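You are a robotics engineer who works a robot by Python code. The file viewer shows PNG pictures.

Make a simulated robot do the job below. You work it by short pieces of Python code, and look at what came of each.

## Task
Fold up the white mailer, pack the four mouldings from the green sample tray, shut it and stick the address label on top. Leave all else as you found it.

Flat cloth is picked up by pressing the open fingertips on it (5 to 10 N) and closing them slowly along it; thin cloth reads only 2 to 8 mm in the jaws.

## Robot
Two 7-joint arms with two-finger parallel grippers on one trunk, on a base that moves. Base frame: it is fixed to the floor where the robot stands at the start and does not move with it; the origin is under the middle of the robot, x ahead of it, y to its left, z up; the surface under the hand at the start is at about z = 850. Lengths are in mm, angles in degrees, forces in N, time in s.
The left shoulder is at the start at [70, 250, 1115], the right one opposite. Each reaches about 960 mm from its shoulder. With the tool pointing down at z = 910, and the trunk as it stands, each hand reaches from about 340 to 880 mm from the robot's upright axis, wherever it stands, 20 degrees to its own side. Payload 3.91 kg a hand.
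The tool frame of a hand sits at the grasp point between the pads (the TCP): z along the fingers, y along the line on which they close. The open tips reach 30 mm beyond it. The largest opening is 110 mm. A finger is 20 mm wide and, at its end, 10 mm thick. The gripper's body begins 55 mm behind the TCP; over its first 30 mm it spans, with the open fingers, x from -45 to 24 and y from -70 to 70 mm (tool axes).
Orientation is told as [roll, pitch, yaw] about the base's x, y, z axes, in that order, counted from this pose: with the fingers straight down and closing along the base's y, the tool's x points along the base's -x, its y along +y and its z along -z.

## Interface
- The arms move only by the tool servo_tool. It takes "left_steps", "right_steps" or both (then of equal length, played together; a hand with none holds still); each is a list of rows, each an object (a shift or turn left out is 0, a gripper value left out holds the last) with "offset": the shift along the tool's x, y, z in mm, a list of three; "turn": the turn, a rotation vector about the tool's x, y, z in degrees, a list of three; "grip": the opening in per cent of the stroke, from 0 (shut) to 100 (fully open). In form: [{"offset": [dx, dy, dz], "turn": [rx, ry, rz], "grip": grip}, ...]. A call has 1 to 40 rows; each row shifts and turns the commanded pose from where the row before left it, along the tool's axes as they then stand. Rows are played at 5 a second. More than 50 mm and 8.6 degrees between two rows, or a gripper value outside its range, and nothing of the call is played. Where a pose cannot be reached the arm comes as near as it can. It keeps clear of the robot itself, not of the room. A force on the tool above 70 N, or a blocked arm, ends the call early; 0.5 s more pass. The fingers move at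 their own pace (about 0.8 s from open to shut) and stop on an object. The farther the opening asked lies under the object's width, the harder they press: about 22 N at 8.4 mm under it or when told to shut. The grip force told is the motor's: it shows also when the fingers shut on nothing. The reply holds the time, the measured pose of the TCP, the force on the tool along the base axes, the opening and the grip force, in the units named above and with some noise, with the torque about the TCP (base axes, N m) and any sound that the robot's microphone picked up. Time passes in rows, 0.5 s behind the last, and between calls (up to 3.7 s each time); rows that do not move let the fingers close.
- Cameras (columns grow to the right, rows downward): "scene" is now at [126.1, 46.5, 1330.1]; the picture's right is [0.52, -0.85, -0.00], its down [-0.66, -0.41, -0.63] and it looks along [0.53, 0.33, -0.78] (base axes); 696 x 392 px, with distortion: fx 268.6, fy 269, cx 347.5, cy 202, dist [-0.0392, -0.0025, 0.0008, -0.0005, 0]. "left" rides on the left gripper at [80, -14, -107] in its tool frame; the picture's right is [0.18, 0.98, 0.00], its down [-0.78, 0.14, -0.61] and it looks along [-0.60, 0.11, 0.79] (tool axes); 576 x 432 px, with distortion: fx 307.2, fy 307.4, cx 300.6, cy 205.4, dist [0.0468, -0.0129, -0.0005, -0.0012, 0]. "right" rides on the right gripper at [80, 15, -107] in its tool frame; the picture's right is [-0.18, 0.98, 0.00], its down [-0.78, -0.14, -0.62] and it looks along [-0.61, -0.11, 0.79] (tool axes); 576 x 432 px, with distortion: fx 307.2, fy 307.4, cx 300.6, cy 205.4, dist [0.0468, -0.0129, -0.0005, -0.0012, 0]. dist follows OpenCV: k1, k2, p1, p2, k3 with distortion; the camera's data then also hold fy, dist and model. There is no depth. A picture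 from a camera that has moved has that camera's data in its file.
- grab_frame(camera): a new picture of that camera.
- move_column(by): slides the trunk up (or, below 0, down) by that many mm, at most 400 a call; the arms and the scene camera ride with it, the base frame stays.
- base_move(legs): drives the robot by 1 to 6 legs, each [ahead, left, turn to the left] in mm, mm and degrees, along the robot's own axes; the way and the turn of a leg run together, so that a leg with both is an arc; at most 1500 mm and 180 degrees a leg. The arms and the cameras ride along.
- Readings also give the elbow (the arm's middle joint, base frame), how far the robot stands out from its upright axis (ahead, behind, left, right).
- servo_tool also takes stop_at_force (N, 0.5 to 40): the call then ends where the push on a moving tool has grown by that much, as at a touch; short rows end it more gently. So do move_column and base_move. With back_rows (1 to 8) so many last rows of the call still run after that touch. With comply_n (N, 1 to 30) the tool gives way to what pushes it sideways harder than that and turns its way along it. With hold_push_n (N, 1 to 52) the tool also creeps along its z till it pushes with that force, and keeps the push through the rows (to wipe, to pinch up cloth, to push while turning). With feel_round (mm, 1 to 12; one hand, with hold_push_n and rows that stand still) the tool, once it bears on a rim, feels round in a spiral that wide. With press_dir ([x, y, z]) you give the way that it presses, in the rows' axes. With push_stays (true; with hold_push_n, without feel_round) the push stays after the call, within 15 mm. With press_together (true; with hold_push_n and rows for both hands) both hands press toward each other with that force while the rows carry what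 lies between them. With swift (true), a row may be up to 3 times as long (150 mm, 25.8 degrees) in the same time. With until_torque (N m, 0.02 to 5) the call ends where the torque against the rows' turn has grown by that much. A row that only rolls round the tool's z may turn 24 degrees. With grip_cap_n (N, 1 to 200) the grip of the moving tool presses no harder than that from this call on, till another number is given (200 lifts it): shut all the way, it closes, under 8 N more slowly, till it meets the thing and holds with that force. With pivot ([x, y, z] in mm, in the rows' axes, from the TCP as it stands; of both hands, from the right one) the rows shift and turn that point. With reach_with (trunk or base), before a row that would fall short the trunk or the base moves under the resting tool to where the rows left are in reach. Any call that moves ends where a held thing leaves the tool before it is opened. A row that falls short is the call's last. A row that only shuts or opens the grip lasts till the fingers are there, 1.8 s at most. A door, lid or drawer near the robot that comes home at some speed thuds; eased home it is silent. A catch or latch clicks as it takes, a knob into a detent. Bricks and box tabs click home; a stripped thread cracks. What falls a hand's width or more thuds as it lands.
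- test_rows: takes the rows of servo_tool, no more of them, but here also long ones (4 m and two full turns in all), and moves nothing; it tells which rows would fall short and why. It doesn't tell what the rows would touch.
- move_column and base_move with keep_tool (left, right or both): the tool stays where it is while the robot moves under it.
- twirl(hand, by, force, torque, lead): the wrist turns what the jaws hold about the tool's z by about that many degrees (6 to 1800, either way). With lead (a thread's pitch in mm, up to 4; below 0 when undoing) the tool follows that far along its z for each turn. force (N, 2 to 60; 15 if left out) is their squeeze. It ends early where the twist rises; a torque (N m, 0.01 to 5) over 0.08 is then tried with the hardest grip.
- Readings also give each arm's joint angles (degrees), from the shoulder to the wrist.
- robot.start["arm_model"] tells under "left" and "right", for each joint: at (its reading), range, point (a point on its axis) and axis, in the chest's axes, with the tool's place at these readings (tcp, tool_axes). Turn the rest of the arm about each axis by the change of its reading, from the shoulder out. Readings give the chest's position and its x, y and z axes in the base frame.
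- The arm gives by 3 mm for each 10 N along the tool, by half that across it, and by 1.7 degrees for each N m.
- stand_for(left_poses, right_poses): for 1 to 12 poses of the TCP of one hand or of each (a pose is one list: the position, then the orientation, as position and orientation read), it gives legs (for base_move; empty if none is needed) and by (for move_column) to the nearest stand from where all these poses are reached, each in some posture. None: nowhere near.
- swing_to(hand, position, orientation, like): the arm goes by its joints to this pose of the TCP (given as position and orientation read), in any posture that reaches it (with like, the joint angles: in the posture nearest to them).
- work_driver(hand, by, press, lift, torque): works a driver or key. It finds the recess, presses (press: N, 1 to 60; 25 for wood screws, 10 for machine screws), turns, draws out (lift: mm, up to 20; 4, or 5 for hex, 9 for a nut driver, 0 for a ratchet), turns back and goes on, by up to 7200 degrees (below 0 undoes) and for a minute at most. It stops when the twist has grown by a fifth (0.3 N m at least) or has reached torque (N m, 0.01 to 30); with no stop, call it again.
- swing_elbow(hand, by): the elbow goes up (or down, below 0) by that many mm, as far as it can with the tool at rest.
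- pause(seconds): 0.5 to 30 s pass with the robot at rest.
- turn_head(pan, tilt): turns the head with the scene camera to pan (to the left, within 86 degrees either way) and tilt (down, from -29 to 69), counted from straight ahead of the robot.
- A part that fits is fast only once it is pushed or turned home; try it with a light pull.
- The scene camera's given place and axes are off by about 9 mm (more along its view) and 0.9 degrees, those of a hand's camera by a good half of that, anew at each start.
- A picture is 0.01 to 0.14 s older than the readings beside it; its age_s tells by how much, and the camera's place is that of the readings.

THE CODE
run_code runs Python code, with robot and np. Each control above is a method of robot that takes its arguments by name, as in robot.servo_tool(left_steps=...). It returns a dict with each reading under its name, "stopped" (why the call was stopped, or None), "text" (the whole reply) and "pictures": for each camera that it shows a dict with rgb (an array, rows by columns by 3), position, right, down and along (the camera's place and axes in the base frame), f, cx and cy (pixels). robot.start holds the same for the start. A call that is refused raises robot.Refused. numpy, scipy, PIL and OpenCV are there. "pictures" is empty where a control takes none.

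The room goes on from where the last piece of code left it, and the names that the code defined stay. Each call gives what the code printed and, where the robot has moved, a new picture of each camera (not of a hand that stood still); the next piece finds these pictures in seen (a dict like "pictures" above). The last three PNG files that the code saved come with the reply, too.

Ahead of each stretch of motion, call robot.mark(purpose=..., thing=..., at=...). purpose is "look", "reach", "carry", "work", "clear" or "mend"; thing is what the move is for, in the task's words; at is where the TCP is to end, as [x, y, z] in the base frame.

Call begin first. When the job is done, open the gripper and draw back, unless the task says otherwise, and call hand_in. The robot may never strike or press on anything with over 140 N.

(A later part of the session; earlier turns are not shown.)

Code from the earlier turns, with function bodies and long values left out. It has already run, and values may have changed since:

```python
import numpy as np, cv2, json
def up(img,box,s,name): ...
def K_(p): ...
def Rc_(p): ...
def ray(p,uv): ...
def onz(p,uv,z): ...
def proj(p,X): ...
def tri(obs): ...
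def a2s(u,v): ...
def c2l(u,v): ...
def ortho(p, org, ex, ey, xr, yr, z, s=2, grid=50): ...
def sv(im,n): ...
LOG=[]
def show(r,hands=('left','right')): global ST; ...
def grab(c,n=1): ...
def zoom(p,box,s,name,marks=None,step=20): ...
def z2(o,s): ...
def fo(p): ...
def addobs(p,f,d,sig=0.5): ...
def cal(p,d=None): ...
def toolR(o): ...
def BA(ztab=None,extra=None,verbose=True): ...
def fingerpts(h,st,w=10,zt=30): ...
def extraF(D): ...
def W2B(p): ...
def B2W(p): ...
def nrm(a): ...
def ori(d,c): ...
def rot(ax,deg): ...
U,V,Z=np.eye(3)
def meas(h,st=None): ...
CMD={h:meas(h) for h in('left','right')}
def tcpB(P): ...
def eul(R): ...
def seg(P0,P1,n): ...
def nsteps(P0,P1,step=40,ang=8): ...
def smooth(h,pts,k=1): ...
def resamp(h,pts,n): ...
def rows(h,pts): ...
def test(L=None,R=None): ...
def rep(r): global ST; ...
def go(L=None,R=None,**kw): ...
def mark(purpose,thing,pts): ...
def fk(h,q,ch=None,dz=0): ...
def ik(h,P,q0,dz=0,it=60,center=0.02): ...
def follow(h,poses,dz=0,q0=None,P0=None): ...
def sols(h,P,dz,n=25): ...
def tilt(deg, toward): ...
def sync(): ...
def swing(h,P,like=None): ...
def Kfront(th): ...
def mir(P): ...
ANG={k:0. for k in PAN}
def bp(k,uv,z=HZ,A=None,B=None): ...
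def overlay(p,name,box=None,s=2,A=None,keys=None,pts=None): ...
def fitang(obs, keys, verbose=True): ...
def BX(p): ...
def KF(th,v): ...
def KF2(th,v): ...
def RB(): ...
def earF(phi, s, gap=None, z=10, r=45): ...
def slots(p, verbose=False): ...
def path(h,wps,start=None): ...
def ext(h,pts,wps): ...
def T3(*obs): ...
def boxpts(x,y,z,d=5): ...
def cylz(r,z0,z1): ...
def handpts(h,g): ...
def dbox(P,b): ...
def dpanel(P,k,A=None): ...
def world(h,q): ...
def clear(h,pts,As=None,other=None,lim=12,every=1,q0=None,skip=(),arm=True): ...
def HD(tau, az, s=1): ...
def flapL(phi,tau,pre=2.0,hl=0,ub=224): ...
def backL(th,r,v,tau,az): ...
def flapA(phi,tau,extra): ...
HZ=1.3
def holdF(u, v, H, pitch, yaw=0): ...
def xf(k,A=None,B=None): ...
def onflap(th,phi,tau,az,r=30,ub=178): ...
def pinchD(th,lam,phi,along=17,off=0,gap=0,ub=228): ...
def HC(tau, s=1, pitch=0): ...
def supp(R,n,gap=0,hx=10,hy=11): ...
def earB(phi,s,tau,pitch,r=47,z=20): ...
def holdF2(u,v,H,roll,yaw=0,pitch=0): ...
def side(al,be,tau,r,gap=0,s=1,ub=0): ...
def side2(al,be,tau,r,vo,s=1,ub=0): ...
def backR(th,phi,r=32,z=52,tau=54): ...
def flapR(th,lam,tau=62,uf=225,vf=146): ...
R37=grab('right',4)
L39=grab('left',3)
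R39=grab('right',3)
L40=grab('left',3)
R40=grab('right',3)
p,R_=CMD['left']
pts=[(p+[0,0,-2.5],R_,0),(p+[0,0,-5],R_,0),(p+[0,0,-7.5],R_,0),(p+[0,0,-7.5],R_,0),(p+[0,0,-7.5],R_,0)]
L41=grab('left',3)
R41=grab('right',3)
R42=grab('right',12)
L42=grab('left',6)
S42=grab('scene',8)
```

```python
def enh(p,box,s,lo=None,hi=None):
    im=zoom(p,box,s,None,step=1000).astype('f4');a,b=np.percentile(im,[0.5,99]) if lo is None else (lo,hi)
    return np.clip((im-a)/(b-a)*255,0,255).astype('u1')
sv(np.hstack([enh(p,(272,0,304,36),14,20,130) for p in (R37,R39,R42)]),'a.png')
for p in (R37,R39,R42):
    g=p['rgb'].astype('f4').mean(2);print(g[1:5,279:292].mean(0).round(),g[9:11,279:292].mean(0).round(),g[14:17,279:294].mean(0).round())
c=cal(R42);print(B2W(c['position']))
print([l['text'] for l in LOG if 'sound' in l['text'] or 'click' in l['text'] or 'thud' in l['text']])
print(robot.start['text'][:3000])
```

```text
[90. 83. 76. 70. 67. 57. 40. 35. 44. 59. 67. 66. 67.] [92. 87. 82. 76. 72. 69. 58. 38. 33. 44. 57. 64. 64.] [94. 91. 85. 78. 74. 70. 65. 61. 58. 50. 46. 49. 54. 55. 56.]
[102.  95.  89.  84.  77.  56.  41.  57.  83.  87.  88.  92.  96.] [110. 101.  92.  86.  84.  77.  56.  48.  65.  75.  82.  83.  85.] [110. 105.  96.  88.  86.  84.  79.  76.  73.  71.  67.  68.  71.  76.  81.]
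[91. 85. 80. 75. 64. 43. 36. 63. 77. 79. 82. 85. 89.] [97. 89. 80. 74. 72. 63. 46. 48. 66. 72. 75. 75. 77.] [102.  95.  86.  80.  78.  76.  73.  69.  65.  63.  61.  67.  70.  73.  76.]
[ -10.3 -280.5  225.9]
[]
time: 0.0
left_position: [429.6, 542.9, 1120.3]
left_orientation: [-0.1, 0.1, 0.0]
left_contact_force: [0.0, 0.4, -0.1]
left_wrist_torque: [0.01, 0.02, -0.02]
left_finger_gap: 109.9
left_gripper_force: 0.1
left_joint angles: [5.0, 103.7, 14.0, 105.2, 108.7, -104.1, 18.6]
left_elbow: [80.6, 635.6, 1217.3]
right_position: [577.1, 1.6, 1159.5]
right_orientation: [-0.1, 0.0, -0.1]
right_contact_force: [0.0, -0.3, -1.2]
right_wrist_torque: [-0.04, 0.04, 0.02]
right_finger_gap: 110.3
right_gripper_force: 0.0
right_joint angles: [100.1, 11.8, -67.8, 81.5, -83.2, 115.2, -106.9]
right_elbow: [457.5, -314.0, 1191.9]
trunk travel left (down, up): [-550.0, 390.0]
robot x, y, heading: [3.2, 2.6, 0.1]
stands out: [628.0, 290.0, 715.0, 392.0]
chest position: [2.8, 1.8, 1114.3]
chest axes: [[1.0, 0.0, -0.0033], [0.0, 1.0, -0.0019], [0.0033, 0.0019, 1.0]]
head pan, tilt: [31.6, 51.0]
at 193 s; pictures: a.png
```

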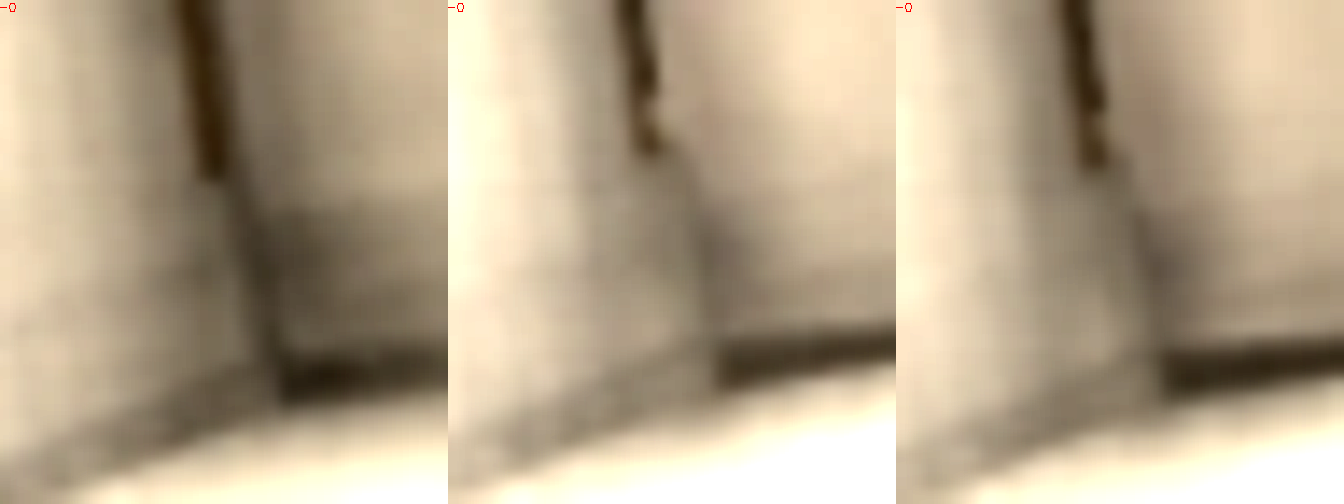

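```python
def onplane(p,uv,pt,n):
    c=cal(p);o=B2W(c['position']);X=B2W(onz(c,[uv],800)).reshape(-1)[:3];d=X-o;return o+d*((pt-o)@n)/(d@n)
for p in (R39,R40,R41,R42):
    g=p['rgb'].astype('f4');gr=g[...,1]-g[...,0]
    row=gr[2:12,340:356].mean(0);t=(row[:3].mean()+row[-3:].mean())/2;i=np.argmax(row>t);xe=340+i-1+(t-row[i-1])/(row[i]-row[i-1])
    row=g[2:6,278:292].mean((0,2));j=np.argmin(row);xs=278+j+0.5*(row[j-1]-row[j+1])/(row[j-1]-2*row[j]+row[j+1])
    print(round(xe,2),round(xs,2),onplane(p,(xe,6.5),BX([0,111,0]),RB()@V),onplane(p,(xs,3.5),BX([0,106,0]),RB()@V))
sv(np.hstack([enh(p,(290,0,390,100),6,60,200) for p in (L39,L42)]),'a.png')
```

```text
349.19 285.19 [33.9 95.6 78.8] [21.5 91.   2.5]
348.56 285.03 [33.9 95.6 78.3] [21.5 91.   2.5]
348.29 284.8 [33.7 95.6 78.4] [21.3 91.   2.5]
348.28 284.79 [33.7 95.6 78.3] [21.3 91.   2.5]
at 193 s; pictures: a.png
```

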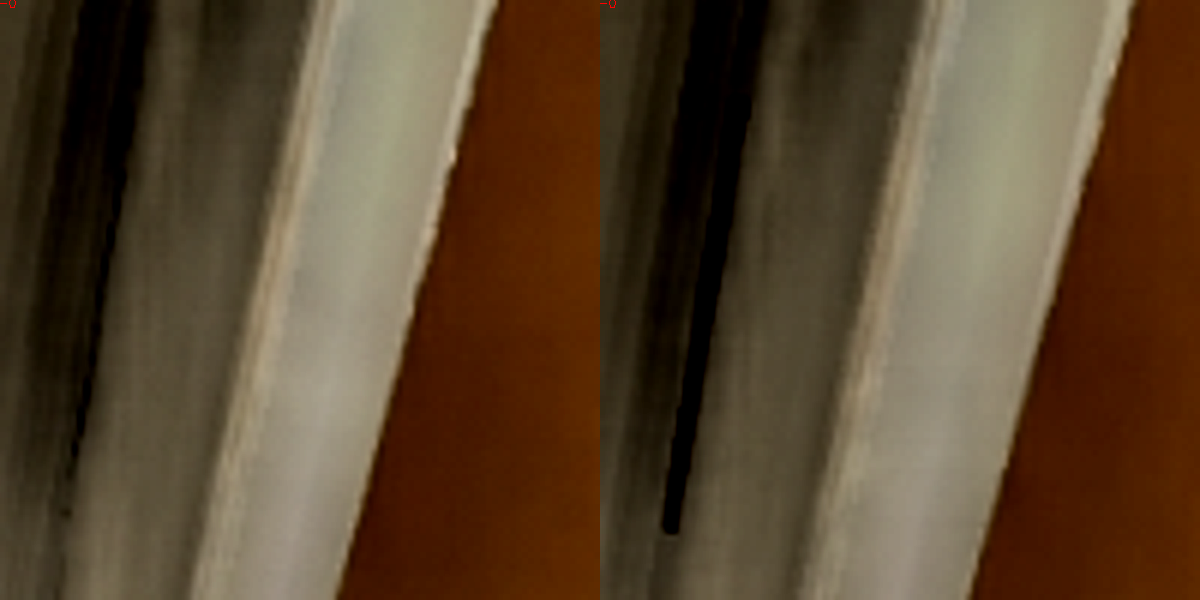

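```python
for nm,p in (('39',L39),('40',L40),('42',L42)):
    c=cal(p);g=p['rgb'].astype('f4')
    print(nm,B2W(c['position']))
    for y in (40,):
        print(np.c_[np.arange(300,372),g[y-1:y+2,300:372].mean(0).mean(1).round()].astype(int)[:,1])
c=cal(L42)
for x,z in((307.3,2.6),(310.3,2.6),(334,78),(338,79),(361,79),(365,78)):
    print(x,z,B2W(onz(c,[(x,40)],850+z)))
print(meas('left'),HZ)
zoom(S42,(300,205,345,250),24,'a.png',step=10)
```

```text
39 [-95.8  81.9 162.5]
[ 63  65  66  68  71  65  63  64  49  75  83  88  92  91  90  93  93  92  94  96  96  97  97  97  98 100 101  98  97  97  95  92  92  99 122 134 129
 141 144 139 136 135 137 137 139 139 139 141 142 142 143 142 141 140 139 139 138 136 134 136 143 134  96  71  76  76  74  75  76  76  77  77]
40 [-95.8  83.4 162.6]
[ 66  67  72  69  72  73  70  32  21  34  76  84  87  91  94  96  95  95  97  99  99  98  99 100 100 102 100  97  96  95  97 110 129 136 136 145 146
 143 138 139 141 143 145 146 148 148 149 151 151 151 150 149 149 149 149 148 148 146 146 154 151 125  89  77  81  80  79  79  80  81  81  81]
42 [-95.4  81.9 155.5]
[ 62  60  61  64  62  62  63  60  21  19  37  69  75  81  88  91  91  86  89  94  92  92  94  94  94  95  95  95  95  94  91  90  89  88  98 104 122
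 123 125 137 136 136 133 132 133 134 135 135 136 136 137 138 140 141 141 139 138 138 137 137 137 136 135 134 132 140 139 115  82  71  73  74]
307.3 2.6 [[-67.6  89.5   2.6]]
310.3 2.6 [[-67.8  90.8   2.6]]
334 78 [[-82.2  91.7  78. ]]
338 79 [[-82.5  92.4  79. ]]
361 79 [[-83.2  97.5  79. ]]
365 78 [[-83.1  98.6  78. ]]
(array([-18.8,  96.7,  14.6]), array([[-1.,  0.,  0.],
       [ 0.,  1., -0.],
       [-0., -0., -1.]])) 1.3
at 193 s; pictures: a.png
```

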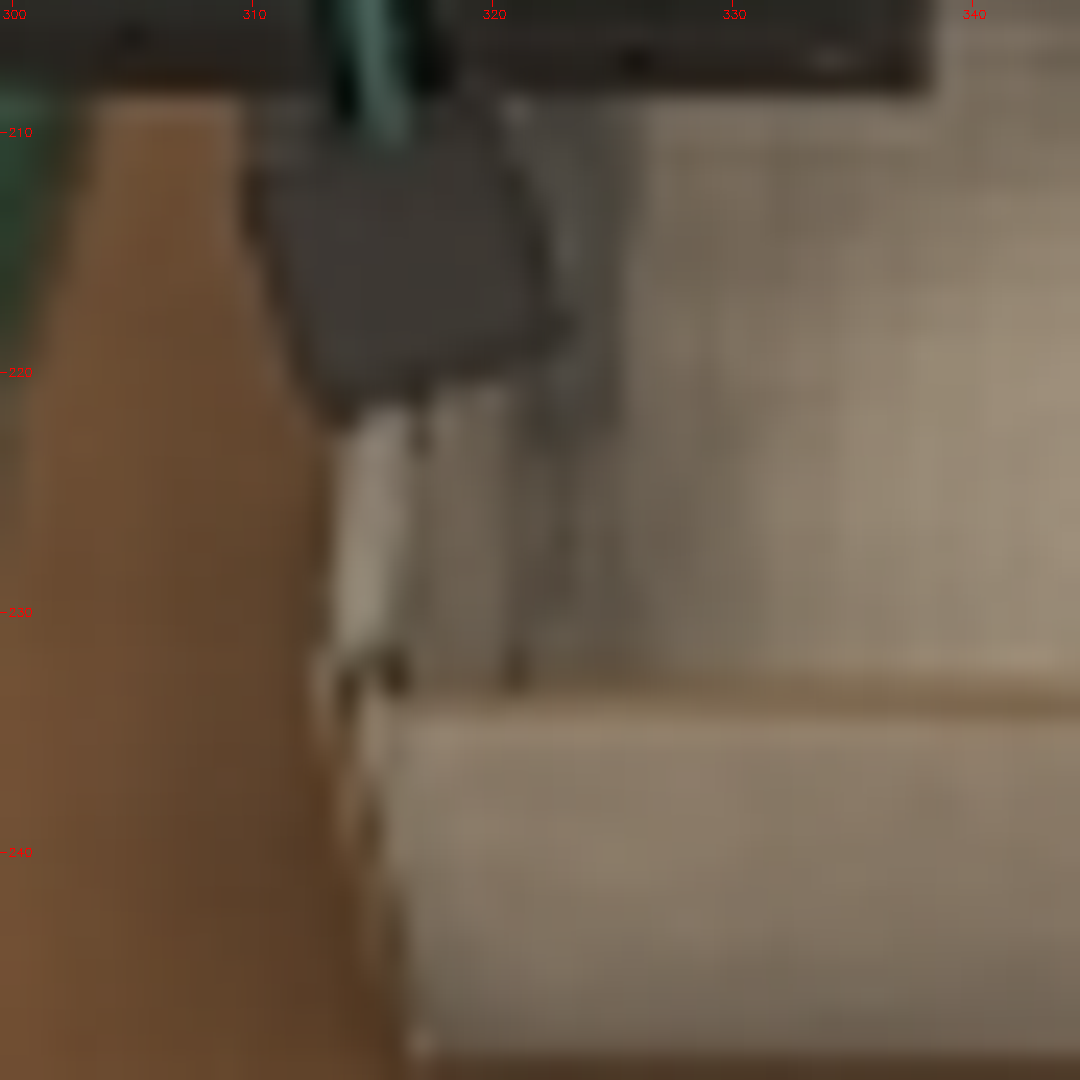

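```python
pm,Rm=meas('left');ctr=pm+[0,0,30]
def pit(p,dz): R_=HC(0,1,p);return (ctr+30*R_[:,2]+[0,0,dz],R_,0)
pts=[pit(5,-8),pit(11,-6),pit(17,-5),pit(23,-5),pit(28,-6),pit(28,-11),pit(28,-16),pit(28,-20),pit(28,-20),pit(28,-20)]
print(HC(0,1,28).round(2))
clear('left',pts[:5],skip=('OL','SL','IL','eFL','eBL'));test(L=pts)
```

```text
[[-0.9  0.   0.5]
 [ 0.   1.  -0. ]
 [-0.5  0.  -0.9]]
0 [-16.  97.   7.] q[ 59  31 -79 102  58 -88  67] m27 e0 
1 [-13.  97.   9.] q[ 59  32 -81 105  52 -86  70] m29 e0 
2 [-10.  96.  11.] q[ 58  33 -82 108  46 -84  73] m31 e0 
3 [-7. 96. 12.] q[ 57  33 -83 110  38 -82  76] m33 e0 
4 [-5. 96. 12.] q[ 57  34 -85 112  32 -81  79] m32 e0 
10 every row is in reach
at 193 s; pictures: scene
```

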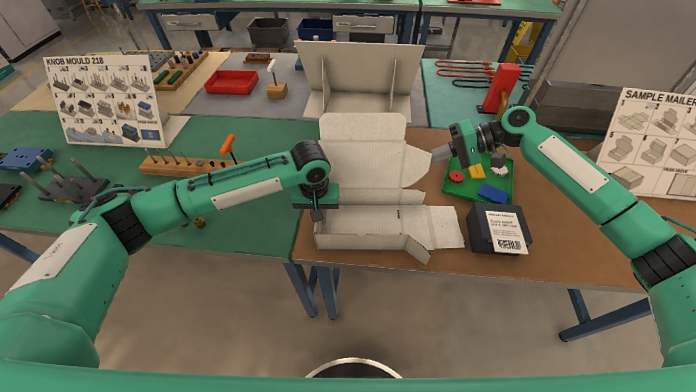

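```python
pts=[pit(5,-8),pit(11,-6),pit(17,-5),pit(23,-5),pit(28,-6),pit(28,-10),pit(28,-13),pit(28,-13)]
mark('work','tabs of the left side wall',pts)
r=go(L=pts);print(r['left_wrist_torque'])
L43=grab('left',3);R43=grab('right',8);S43=grab('scene',4)
zoom(S43,(280,140,440,270),7,'a.png');zoom(R43,(270,0,370,45),12,'c.png',step=10)
```

```text
t 194.3 stopped: None
  left tip [-4.7 94.6 12.5] err [-0.  -1.7  7.4] 1.6deg F [-0.5  4.8 22.4] gap 8.6 gf 19.9 q [ 57  34 -84 112  34 -82  78]
  right tip [  66.1 -164.5  157.2] err [-1.1 -4.3  2.5] 0.3deg F [ 0.8 -4.   0.5] gap 0.1 gf 15.3 q [ 50  46 -51  86 119 -67  19]
  > left joints allow a turn about the tool's z of: [300.0, -160.0]
[-0.49, 0.97, -0.04]
at 194 s; pictures: scene, left, a.png, c.png
```

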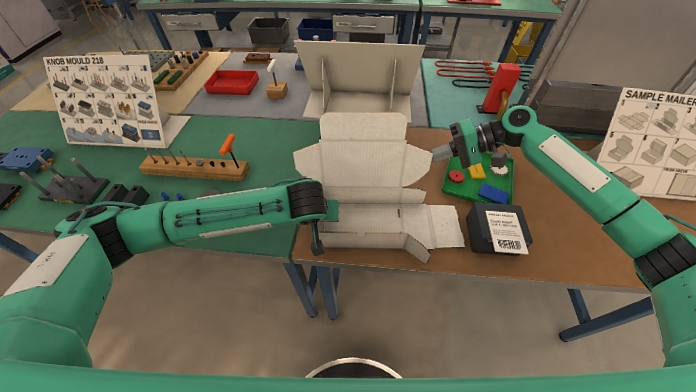

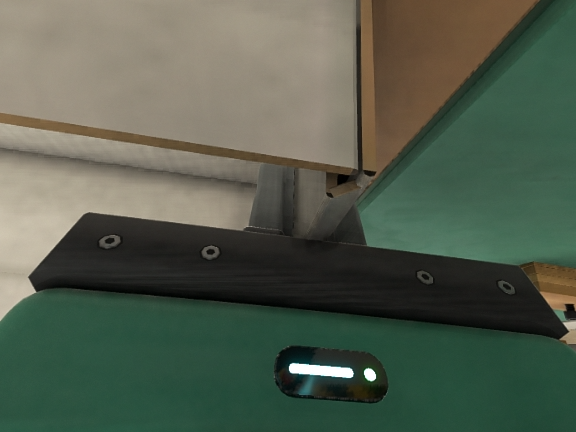

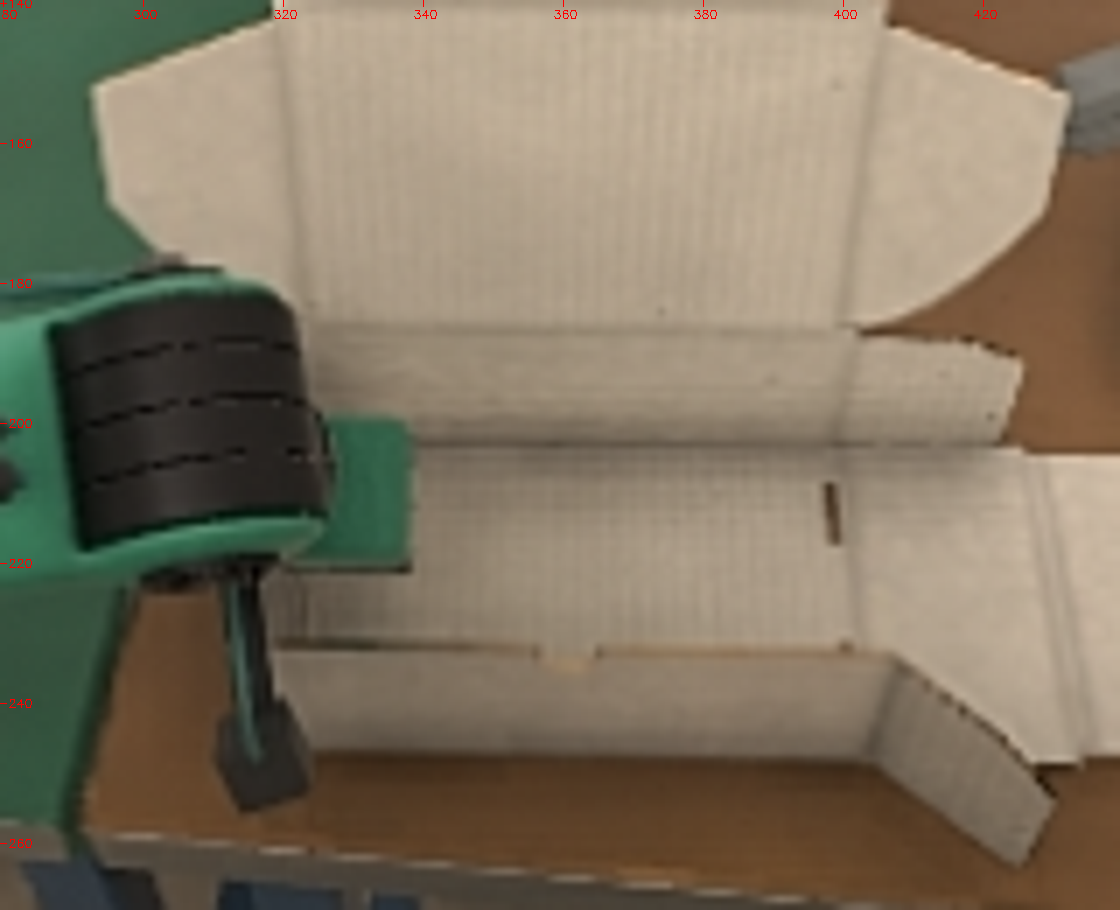

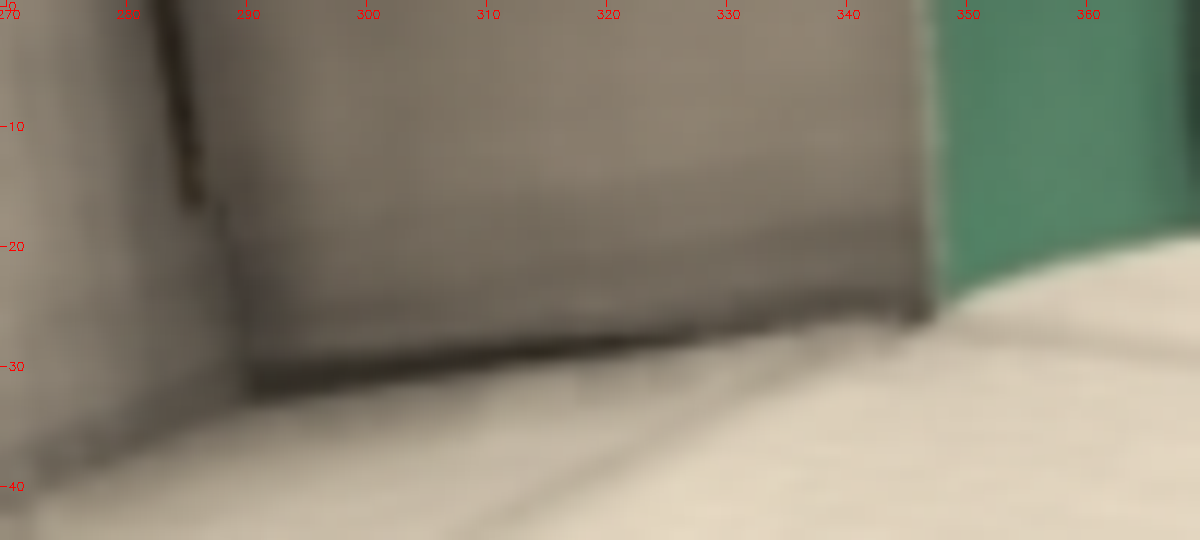

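```python
L43=grab('left',8)
sv(enh(L43,(290,130,400,250),10,20,170),'a.png')
sv(np.hstack([enh(p,(272,0,304,40),14,20,130) for p in (R37,R42,R43)]),'b.png')
```

```text
at 194 s; pictures: a.png, b.png
```

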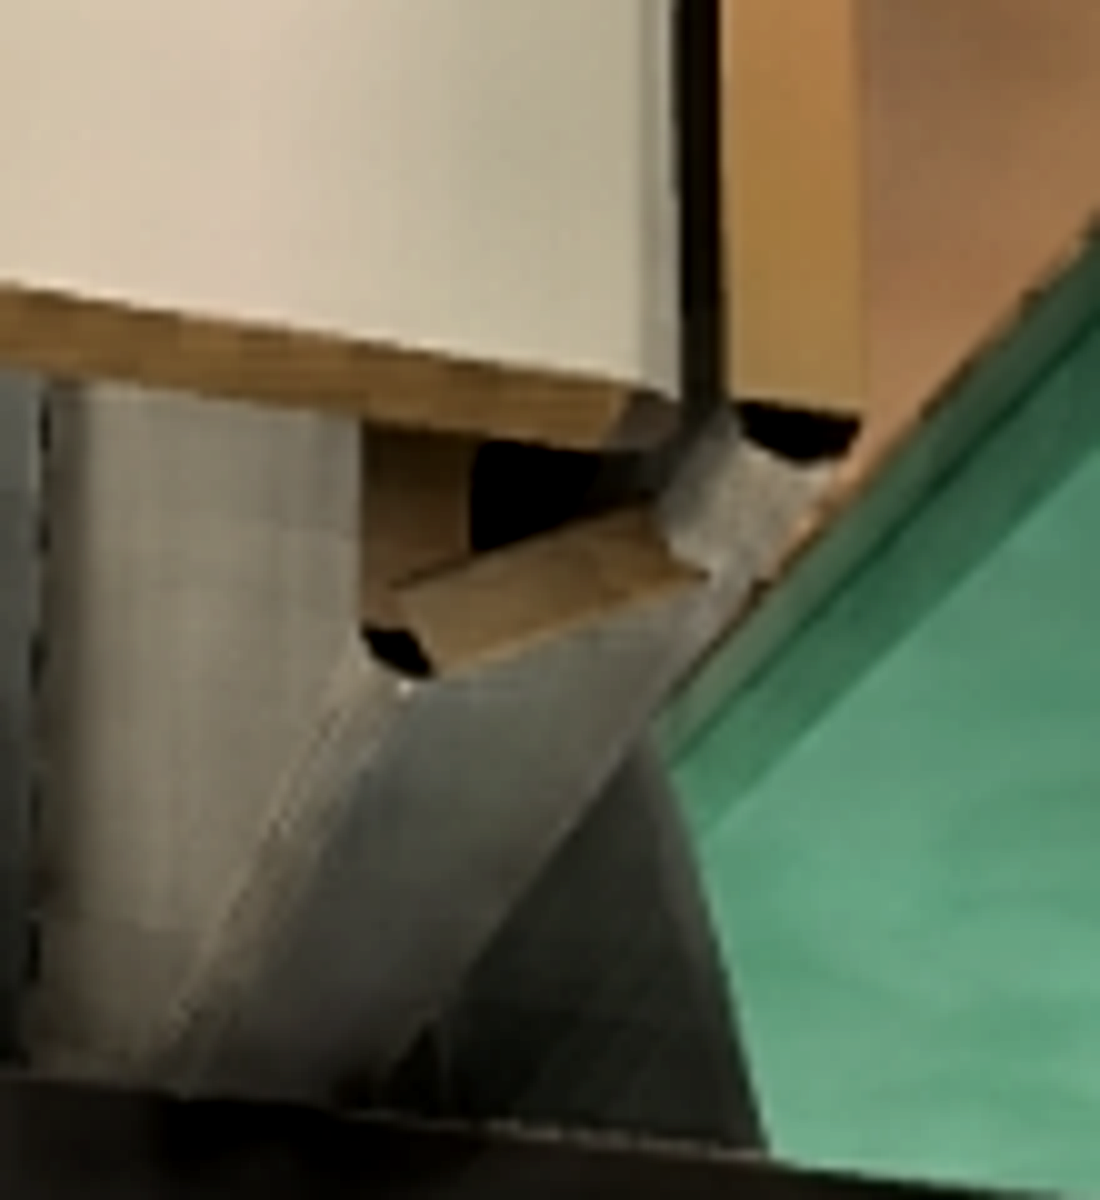

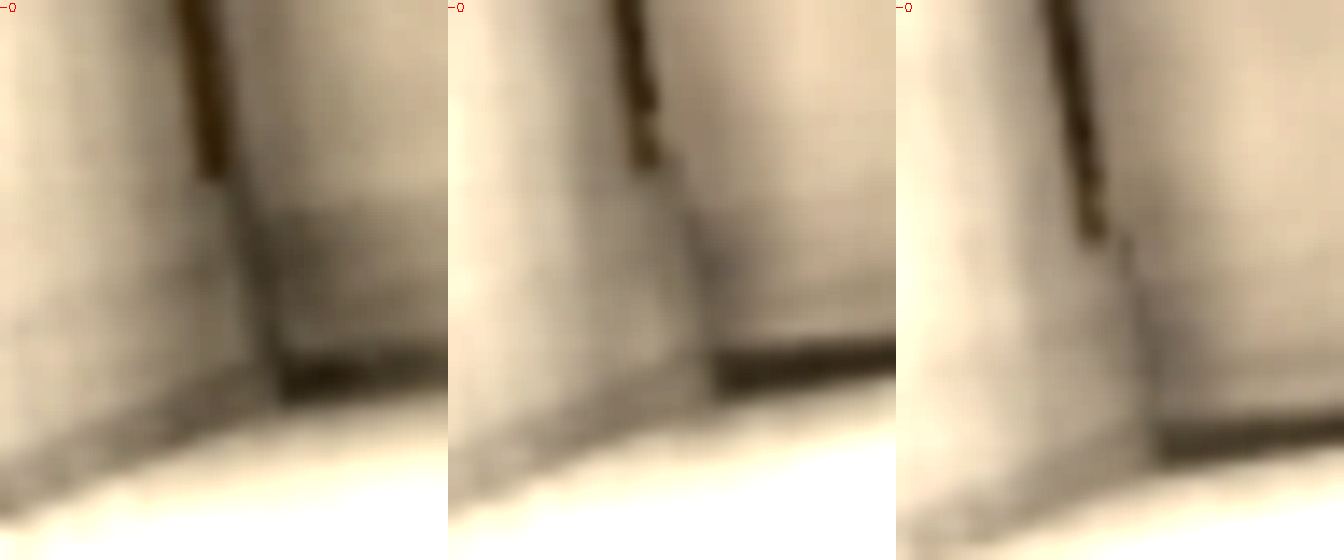

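```python
pts=[pit(28,-16),pit(28,-19),pit(28,-22),pit(28,-22),pit(28,-22)]
mark('work','tabs of the left side wall',pts)
r=go(L=pts);print(r['left_wrist_torque'])
L44=grab('left',6);R44=grab('right',8)
sv(enh(L44,(290,130,400,250),8,20,170),'a.png')
sv(np.hstack([enh(p,(272,0,304,40),14,20,130) for p in (R37,R43,R44)]),'b.png')
```

```text
t 195.4 stopped: None
  left tip [-5.2 95.6 12.2] err [-0.6 -0.7 16.1] 1.1deg F [-2.1  7.8 40.3] gap 8.8 gf 20.0 q [ 57  34 -84 112  33 -82  78]
  right tip [  64.7 -164.6  157.6] err [-2.6 -4.3  2.9] 0.5deg F [ 0.9 -3.5  1. ] gap 0.1 gf 15.1 q [ 50  46 -51  86 119 -67  19]
  > left_mean force: [-4.97, 4.81, 39.71]
  > right_mean force: [2.89, -2.45, 1.15]
  > left joints allow a turn about the tool's z of: [300.0, -160.0]
[-0.43, 0.9, 0.05]
at 195 s; pictures: scene, a.png, b.png
```

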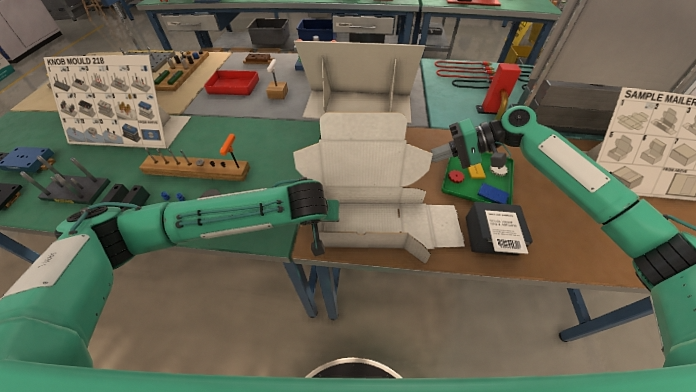

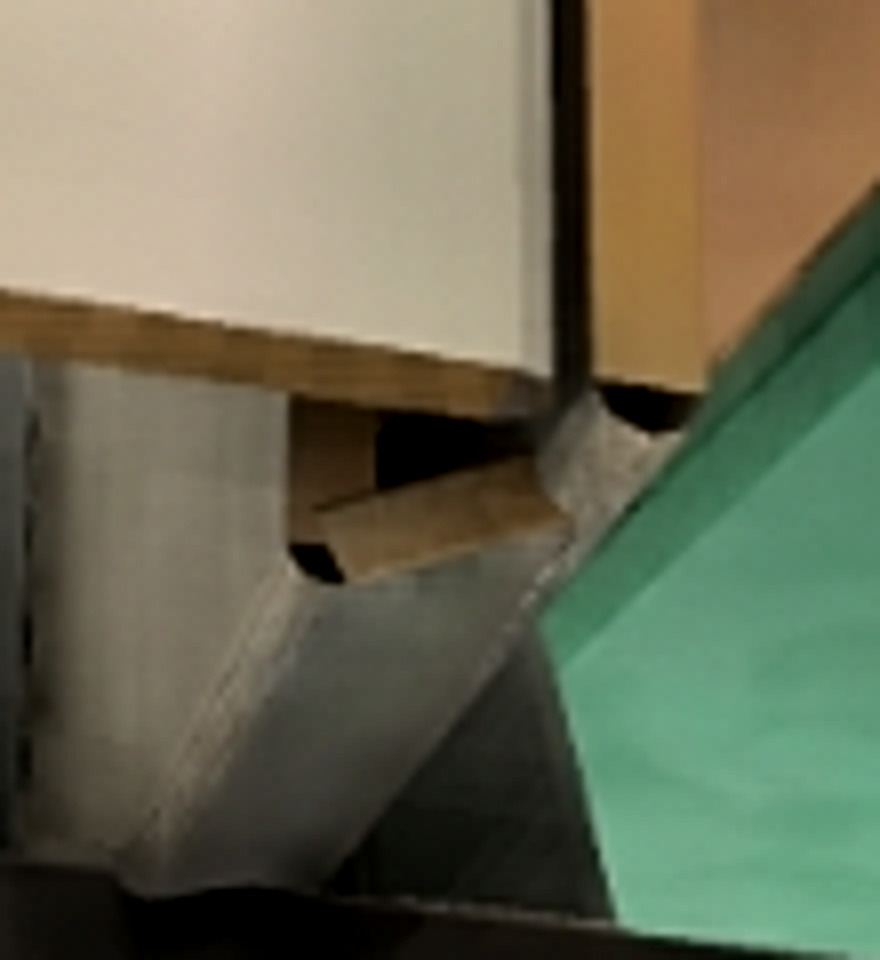

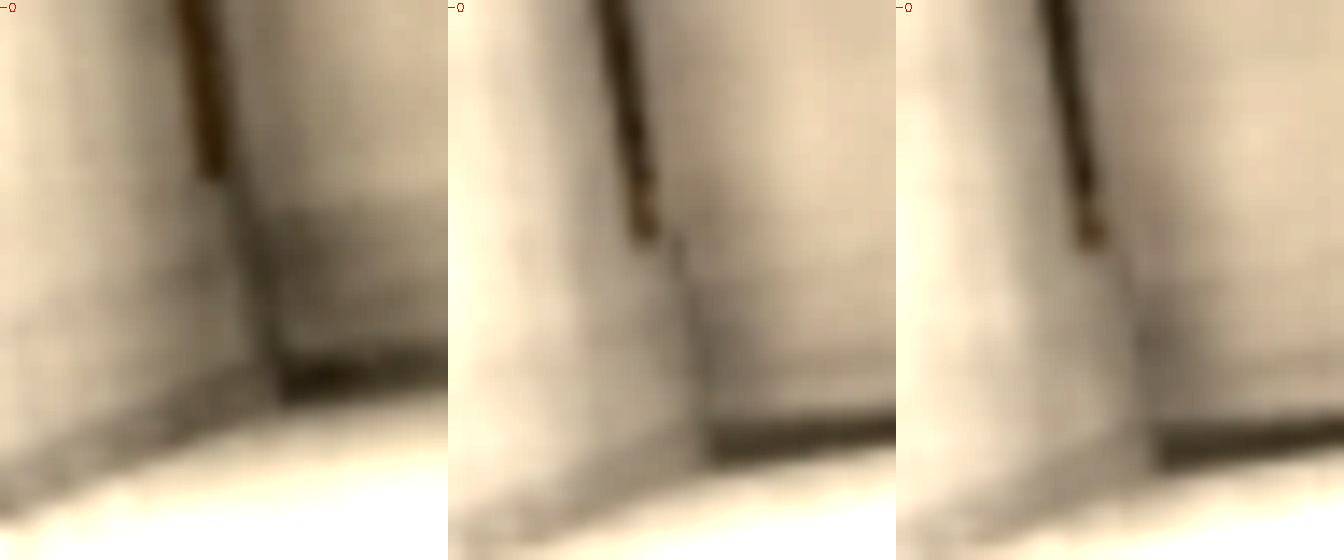

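```python
p0,R0_=CMD['left'];e=np.array([24,0,-85.]);E=p0+R0_@e
def pit2(p,dz=0): R_=HC(0,1,p);return (E-R_@e+[0,0,dz],R_,0)
pts=[pit2(31),pit2(34),pit2(37),pit2(37),pit2(37),pit2(37)]
mark('work','tabs of the left side wall',pts)
r=go(L=pts);print(r['left_wrist_torque'])
L45=grab('left',6);R45=grab('right',8)
sv(enh(L45,(290,150,400,270),8,20,170),'a.png')
sv(np.hstack([enh(p,(272,0,304,40),14,20,130) for p in (R37,R44,R45)]),'b.png')
```

```text
t 196.7 stopped: None
  left tip [-0.8 94.  17.5] err [-5.3 -1.9 11. ] 4.3deg F [-4.8  7.4 29.1] gap 8.9 gf 20.0 q [ 56  34 -85 114  26 -82  81]
  right tip [  64.9 -164.5  158.5] err [-2.3 -4.3  3.7] 0.4deg F [ 1.3 -5.9  2.1] gap 0.1 gf 15.4 q [ 50  46 -51  86 120 -67  19]
  > left_mean force: [-9.51, 4.19, 29.99]
  > right_mean force: [3.21, -4.48, 2.49]
  > left joints allow a turn about the tool's z of: [300.0, -160.0]
[-1.15, 2.33, 0.01]
at 197 s; pictures: scene, left, a.png, b.png
```

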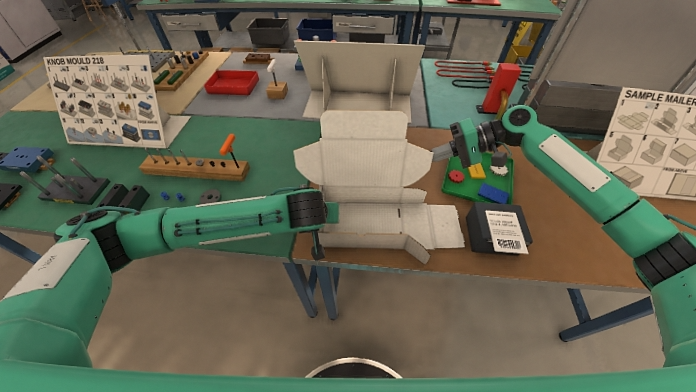

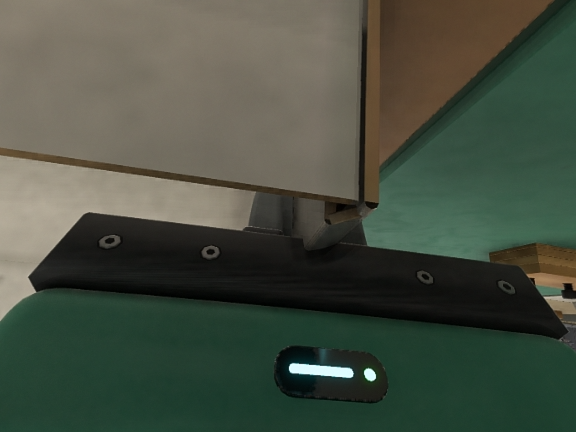

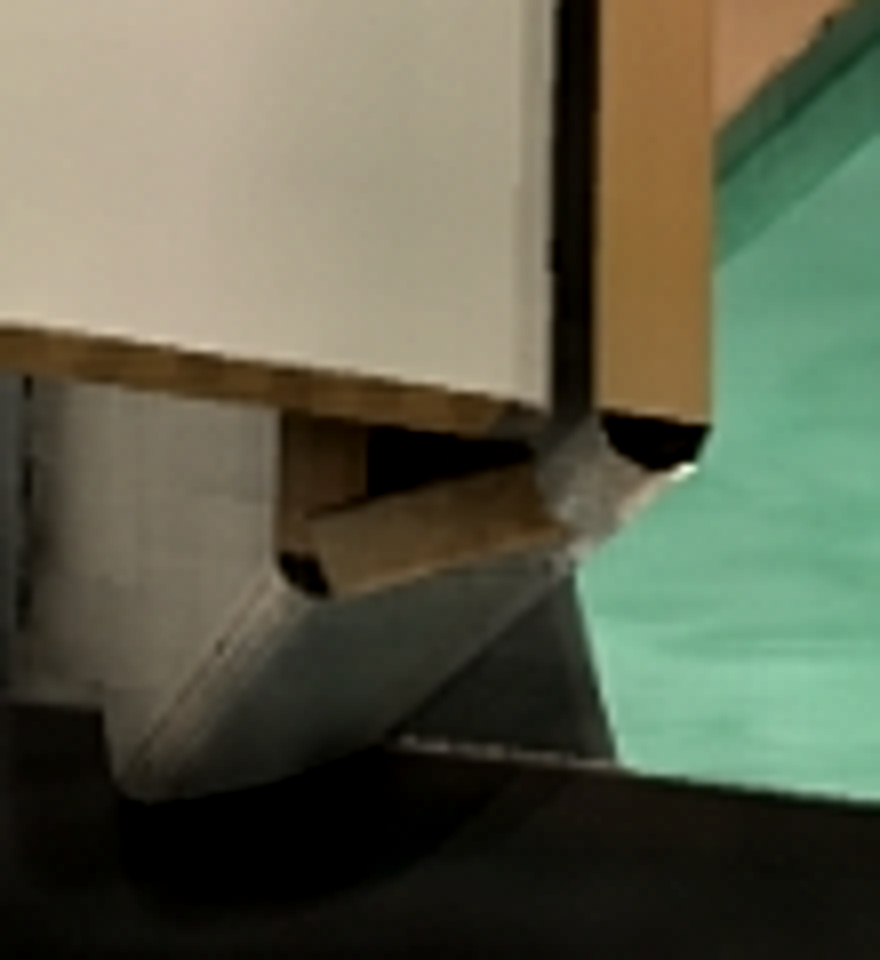

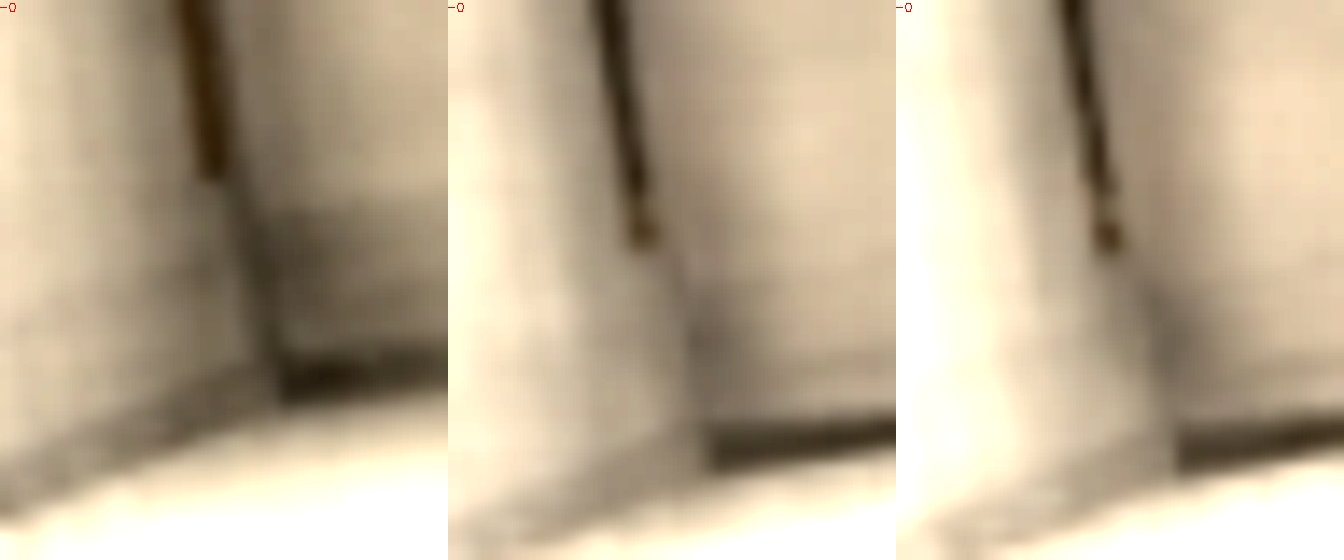

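```python
def pit3(p,th,dz=0): R_=rot(RB()@U,th)@HC(0,1,p);return (E-R_@e+[0,0,dz],R_,0)
pts=[pit3(37,1.2),pit3(37,2.5,-1),pit3(37,2.5,-3),pit3(37,2.5,-3),pit3(37,2.5,-3),pit3(37,2.5,-3)]
mark('work','tabs of the left side wall',pts)
r=go(L=pts,grip_cap_n=8);print(r['left_wrist_torque'])
L46=grab('left',6);R46=grab('right',8)
sv(enh(L46,(290,150,400,270),8,20,170),'a.png')
sv(np.hstack([enh(p,(272,0,304,40),14,20,130) for p in (R37,R45,R46)]),'b.png')
```

```text
t 198.0 stopped: None
  left tip [ 3.7 95.4 18.3] err [-0.9 -2.9 14.8] 3.5deg F [ 0.4  7.7 39.9] gap 9.6 gf 8.8 q [ 56  34 -86 114  25 -82  81]
  right tip [  66.  -164.   155.5] err [-1.2 -3.8  0.8] 0.5deg F [ 0.4 -4.  -1.7] gap 0.1 gf 15.4 q [ 50  46 -51  86 119 -67  19]
  > left_mean force: [-3.48, 6.41, 38.26]
  > right_mean force: [2.8, -2.63, -1.9]
  > left joints allow a turn about the tool's z of: [300.0, -160.0]
[-1.69, 1.76, -0.33]
at 198 s; pictures: scene, a.png, b.png
```

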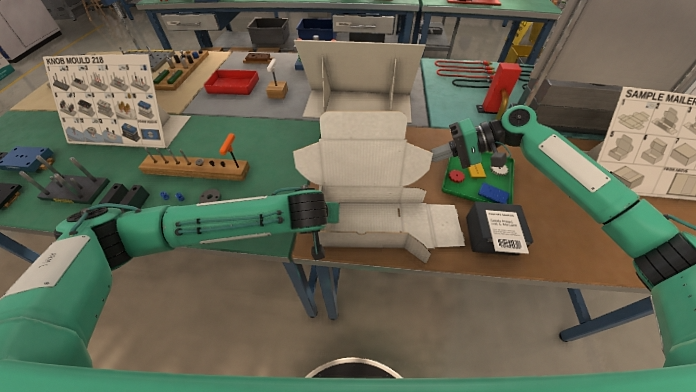

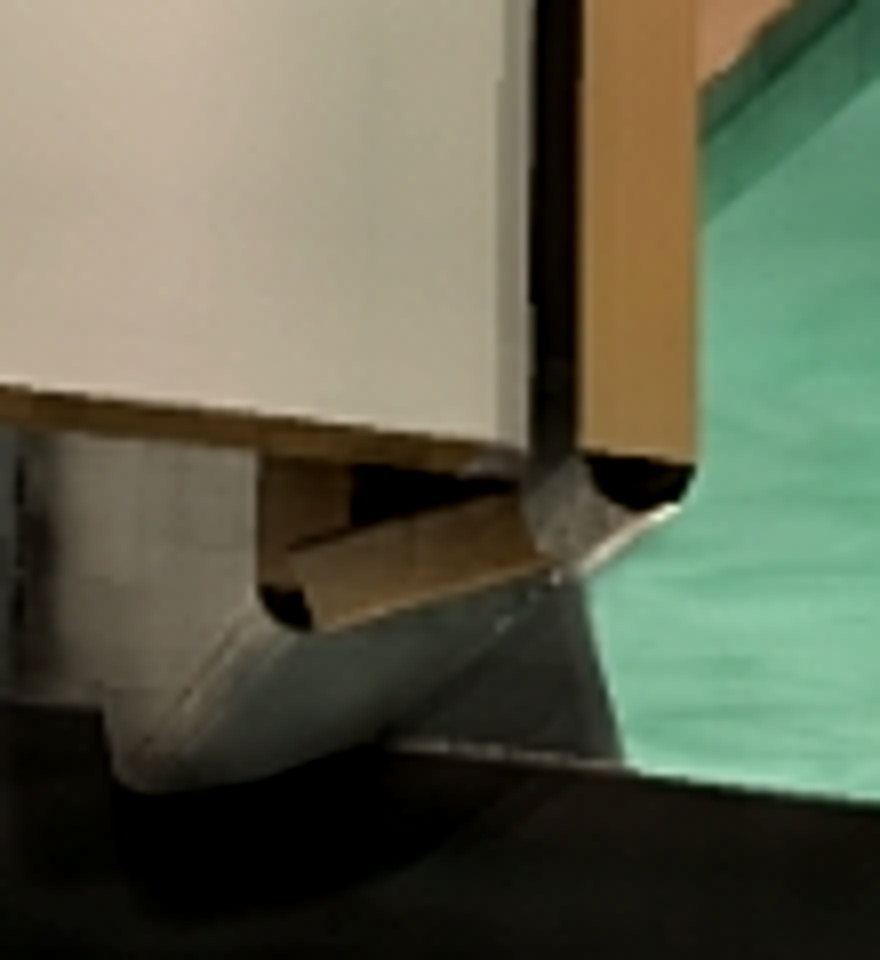

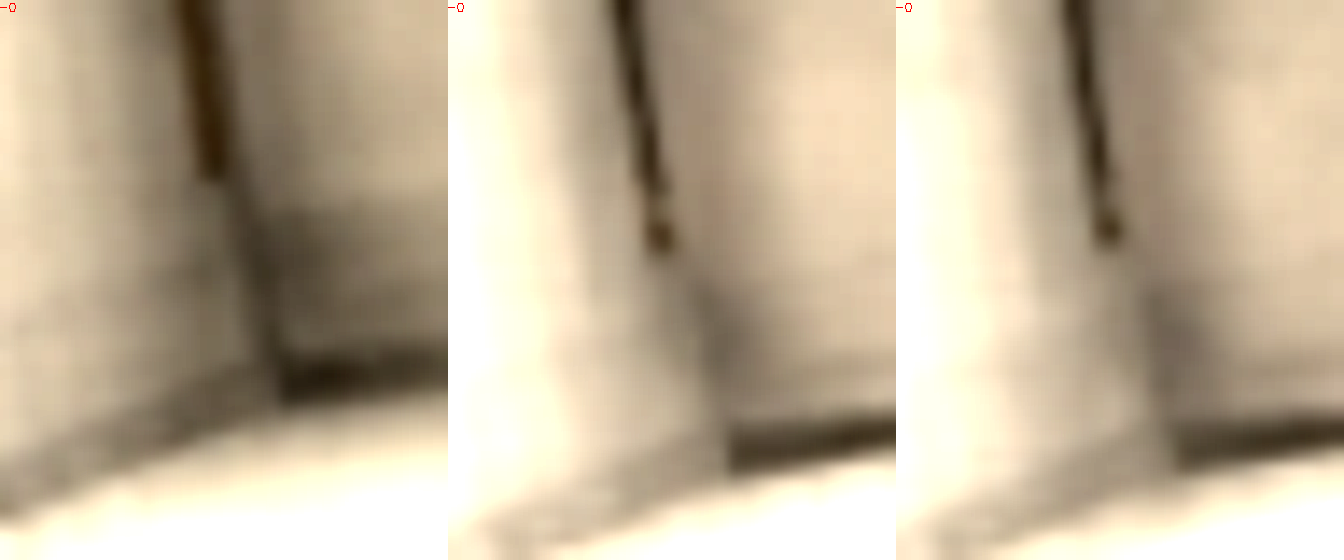

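```python
z8=z2((290,150),8);z10=z2((290,130),10);z8b=z2((290,130),8)
# strip end corners: top inner, top outer, under inner, under outer ; front wall top
A43=dict(ti=z10(432,678),to=z10(706,575),ui=z10(392,590),uo=z10(650,503),ow=z10(862,418),owi=z10(728,402))
A46=dict(ti=z8(315,631),to=z8(547,567),ui=z8(290,551),uo=z8(520,493),ow=z8(696,466),owi=z8(582,453))
for k in A43: print(k,T3((L43,A43[k]),(L46,A46[k])))
for p,A_ in((L43,A43),(L46,A46)):
    print(B2W(cal(p)['position']))
    for u in(-84,-88):
        print(u,{k:onplane(p,v,np.array([u,95,0.]),RB()@U).round(1).tolist() for k,v in A_.items()})
S46=grab('scene',8);ob=slots(S46,True)+slots(R46,True)
overlay(S46,'a.png',(280,140,480,275),7)
zoom(R46,(0,0,400,140),3,'b.png')
```

```text
ti (array([-82.4,  95.5,  76.4]), np.float64(0.7))
to (array([-85.8, 100.3,  75.2]), np.float64(1.0))
ui (array([-82.2,  94.7,  74.4]), np.float64(1.1))
uo (array([-84.9,  99.6,  73.1]), np.float64(2.1))
ow (array([-89.8, 102.4,  73.7]), np.float64(2.3))
owi (array([-89.6,  99.8,  73.6]), np.float64(2.2))
[-137.6   84.   105.9]
-84 {'ti': [-84.0, 95.0, 77.3], 'to': [-83.8, 100.7, 74.0], 'ui': [-84.0, 94.2, 75.4], 'uo': [-83.9, 99.5, 72.5], 'ow': [-83.7, 104.2, 69.6], 'owi': [-83.8, 101.3, 69.7]}
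-88 {'ti': [-88.0, 94.2, 79.4], 'to': [-87.9, 99.5, 76.4], 'ui': [-88.1, 93.4, 77.7], 'uo': [-87.9, 98.4, 75.0], 'ow': [-87.8, 102.7, 72.3], 'owi': [-87.8, 100.0, 72.4]}
[-140.9   85.1   91.5]
-84 {'ti': [-84.0, 95.4, 76.9], 'to': [-83.8, 101.1, 74.6], 'ui': [-84.0, 94.6, 74.9], 'uo': [-83.8, 100.4, 72.8], 'ow': [-83.7, 104.9, 71.5], 'owi': [-83.8, 101.9, 71.5]}
-88 {'ti': [-88.0, 94.6, 77.9], 'to': [-87.8, 100.0, 75.8], 'ui': [-88.0, 94.0, 76.1], 'uo': [-87.9, 99.3, 74.1], 'ow': [-87.7, 103.5, 72.9], 'owi': [-87.8, 100.7, 73.0]}
scene 37.8 -107.2 4.1 -1.5 5.5 29.25
right 37.8 -107.2 1.3 -0.2 5.0 29.75
at 198 s; pictures: a.png, b.png
```

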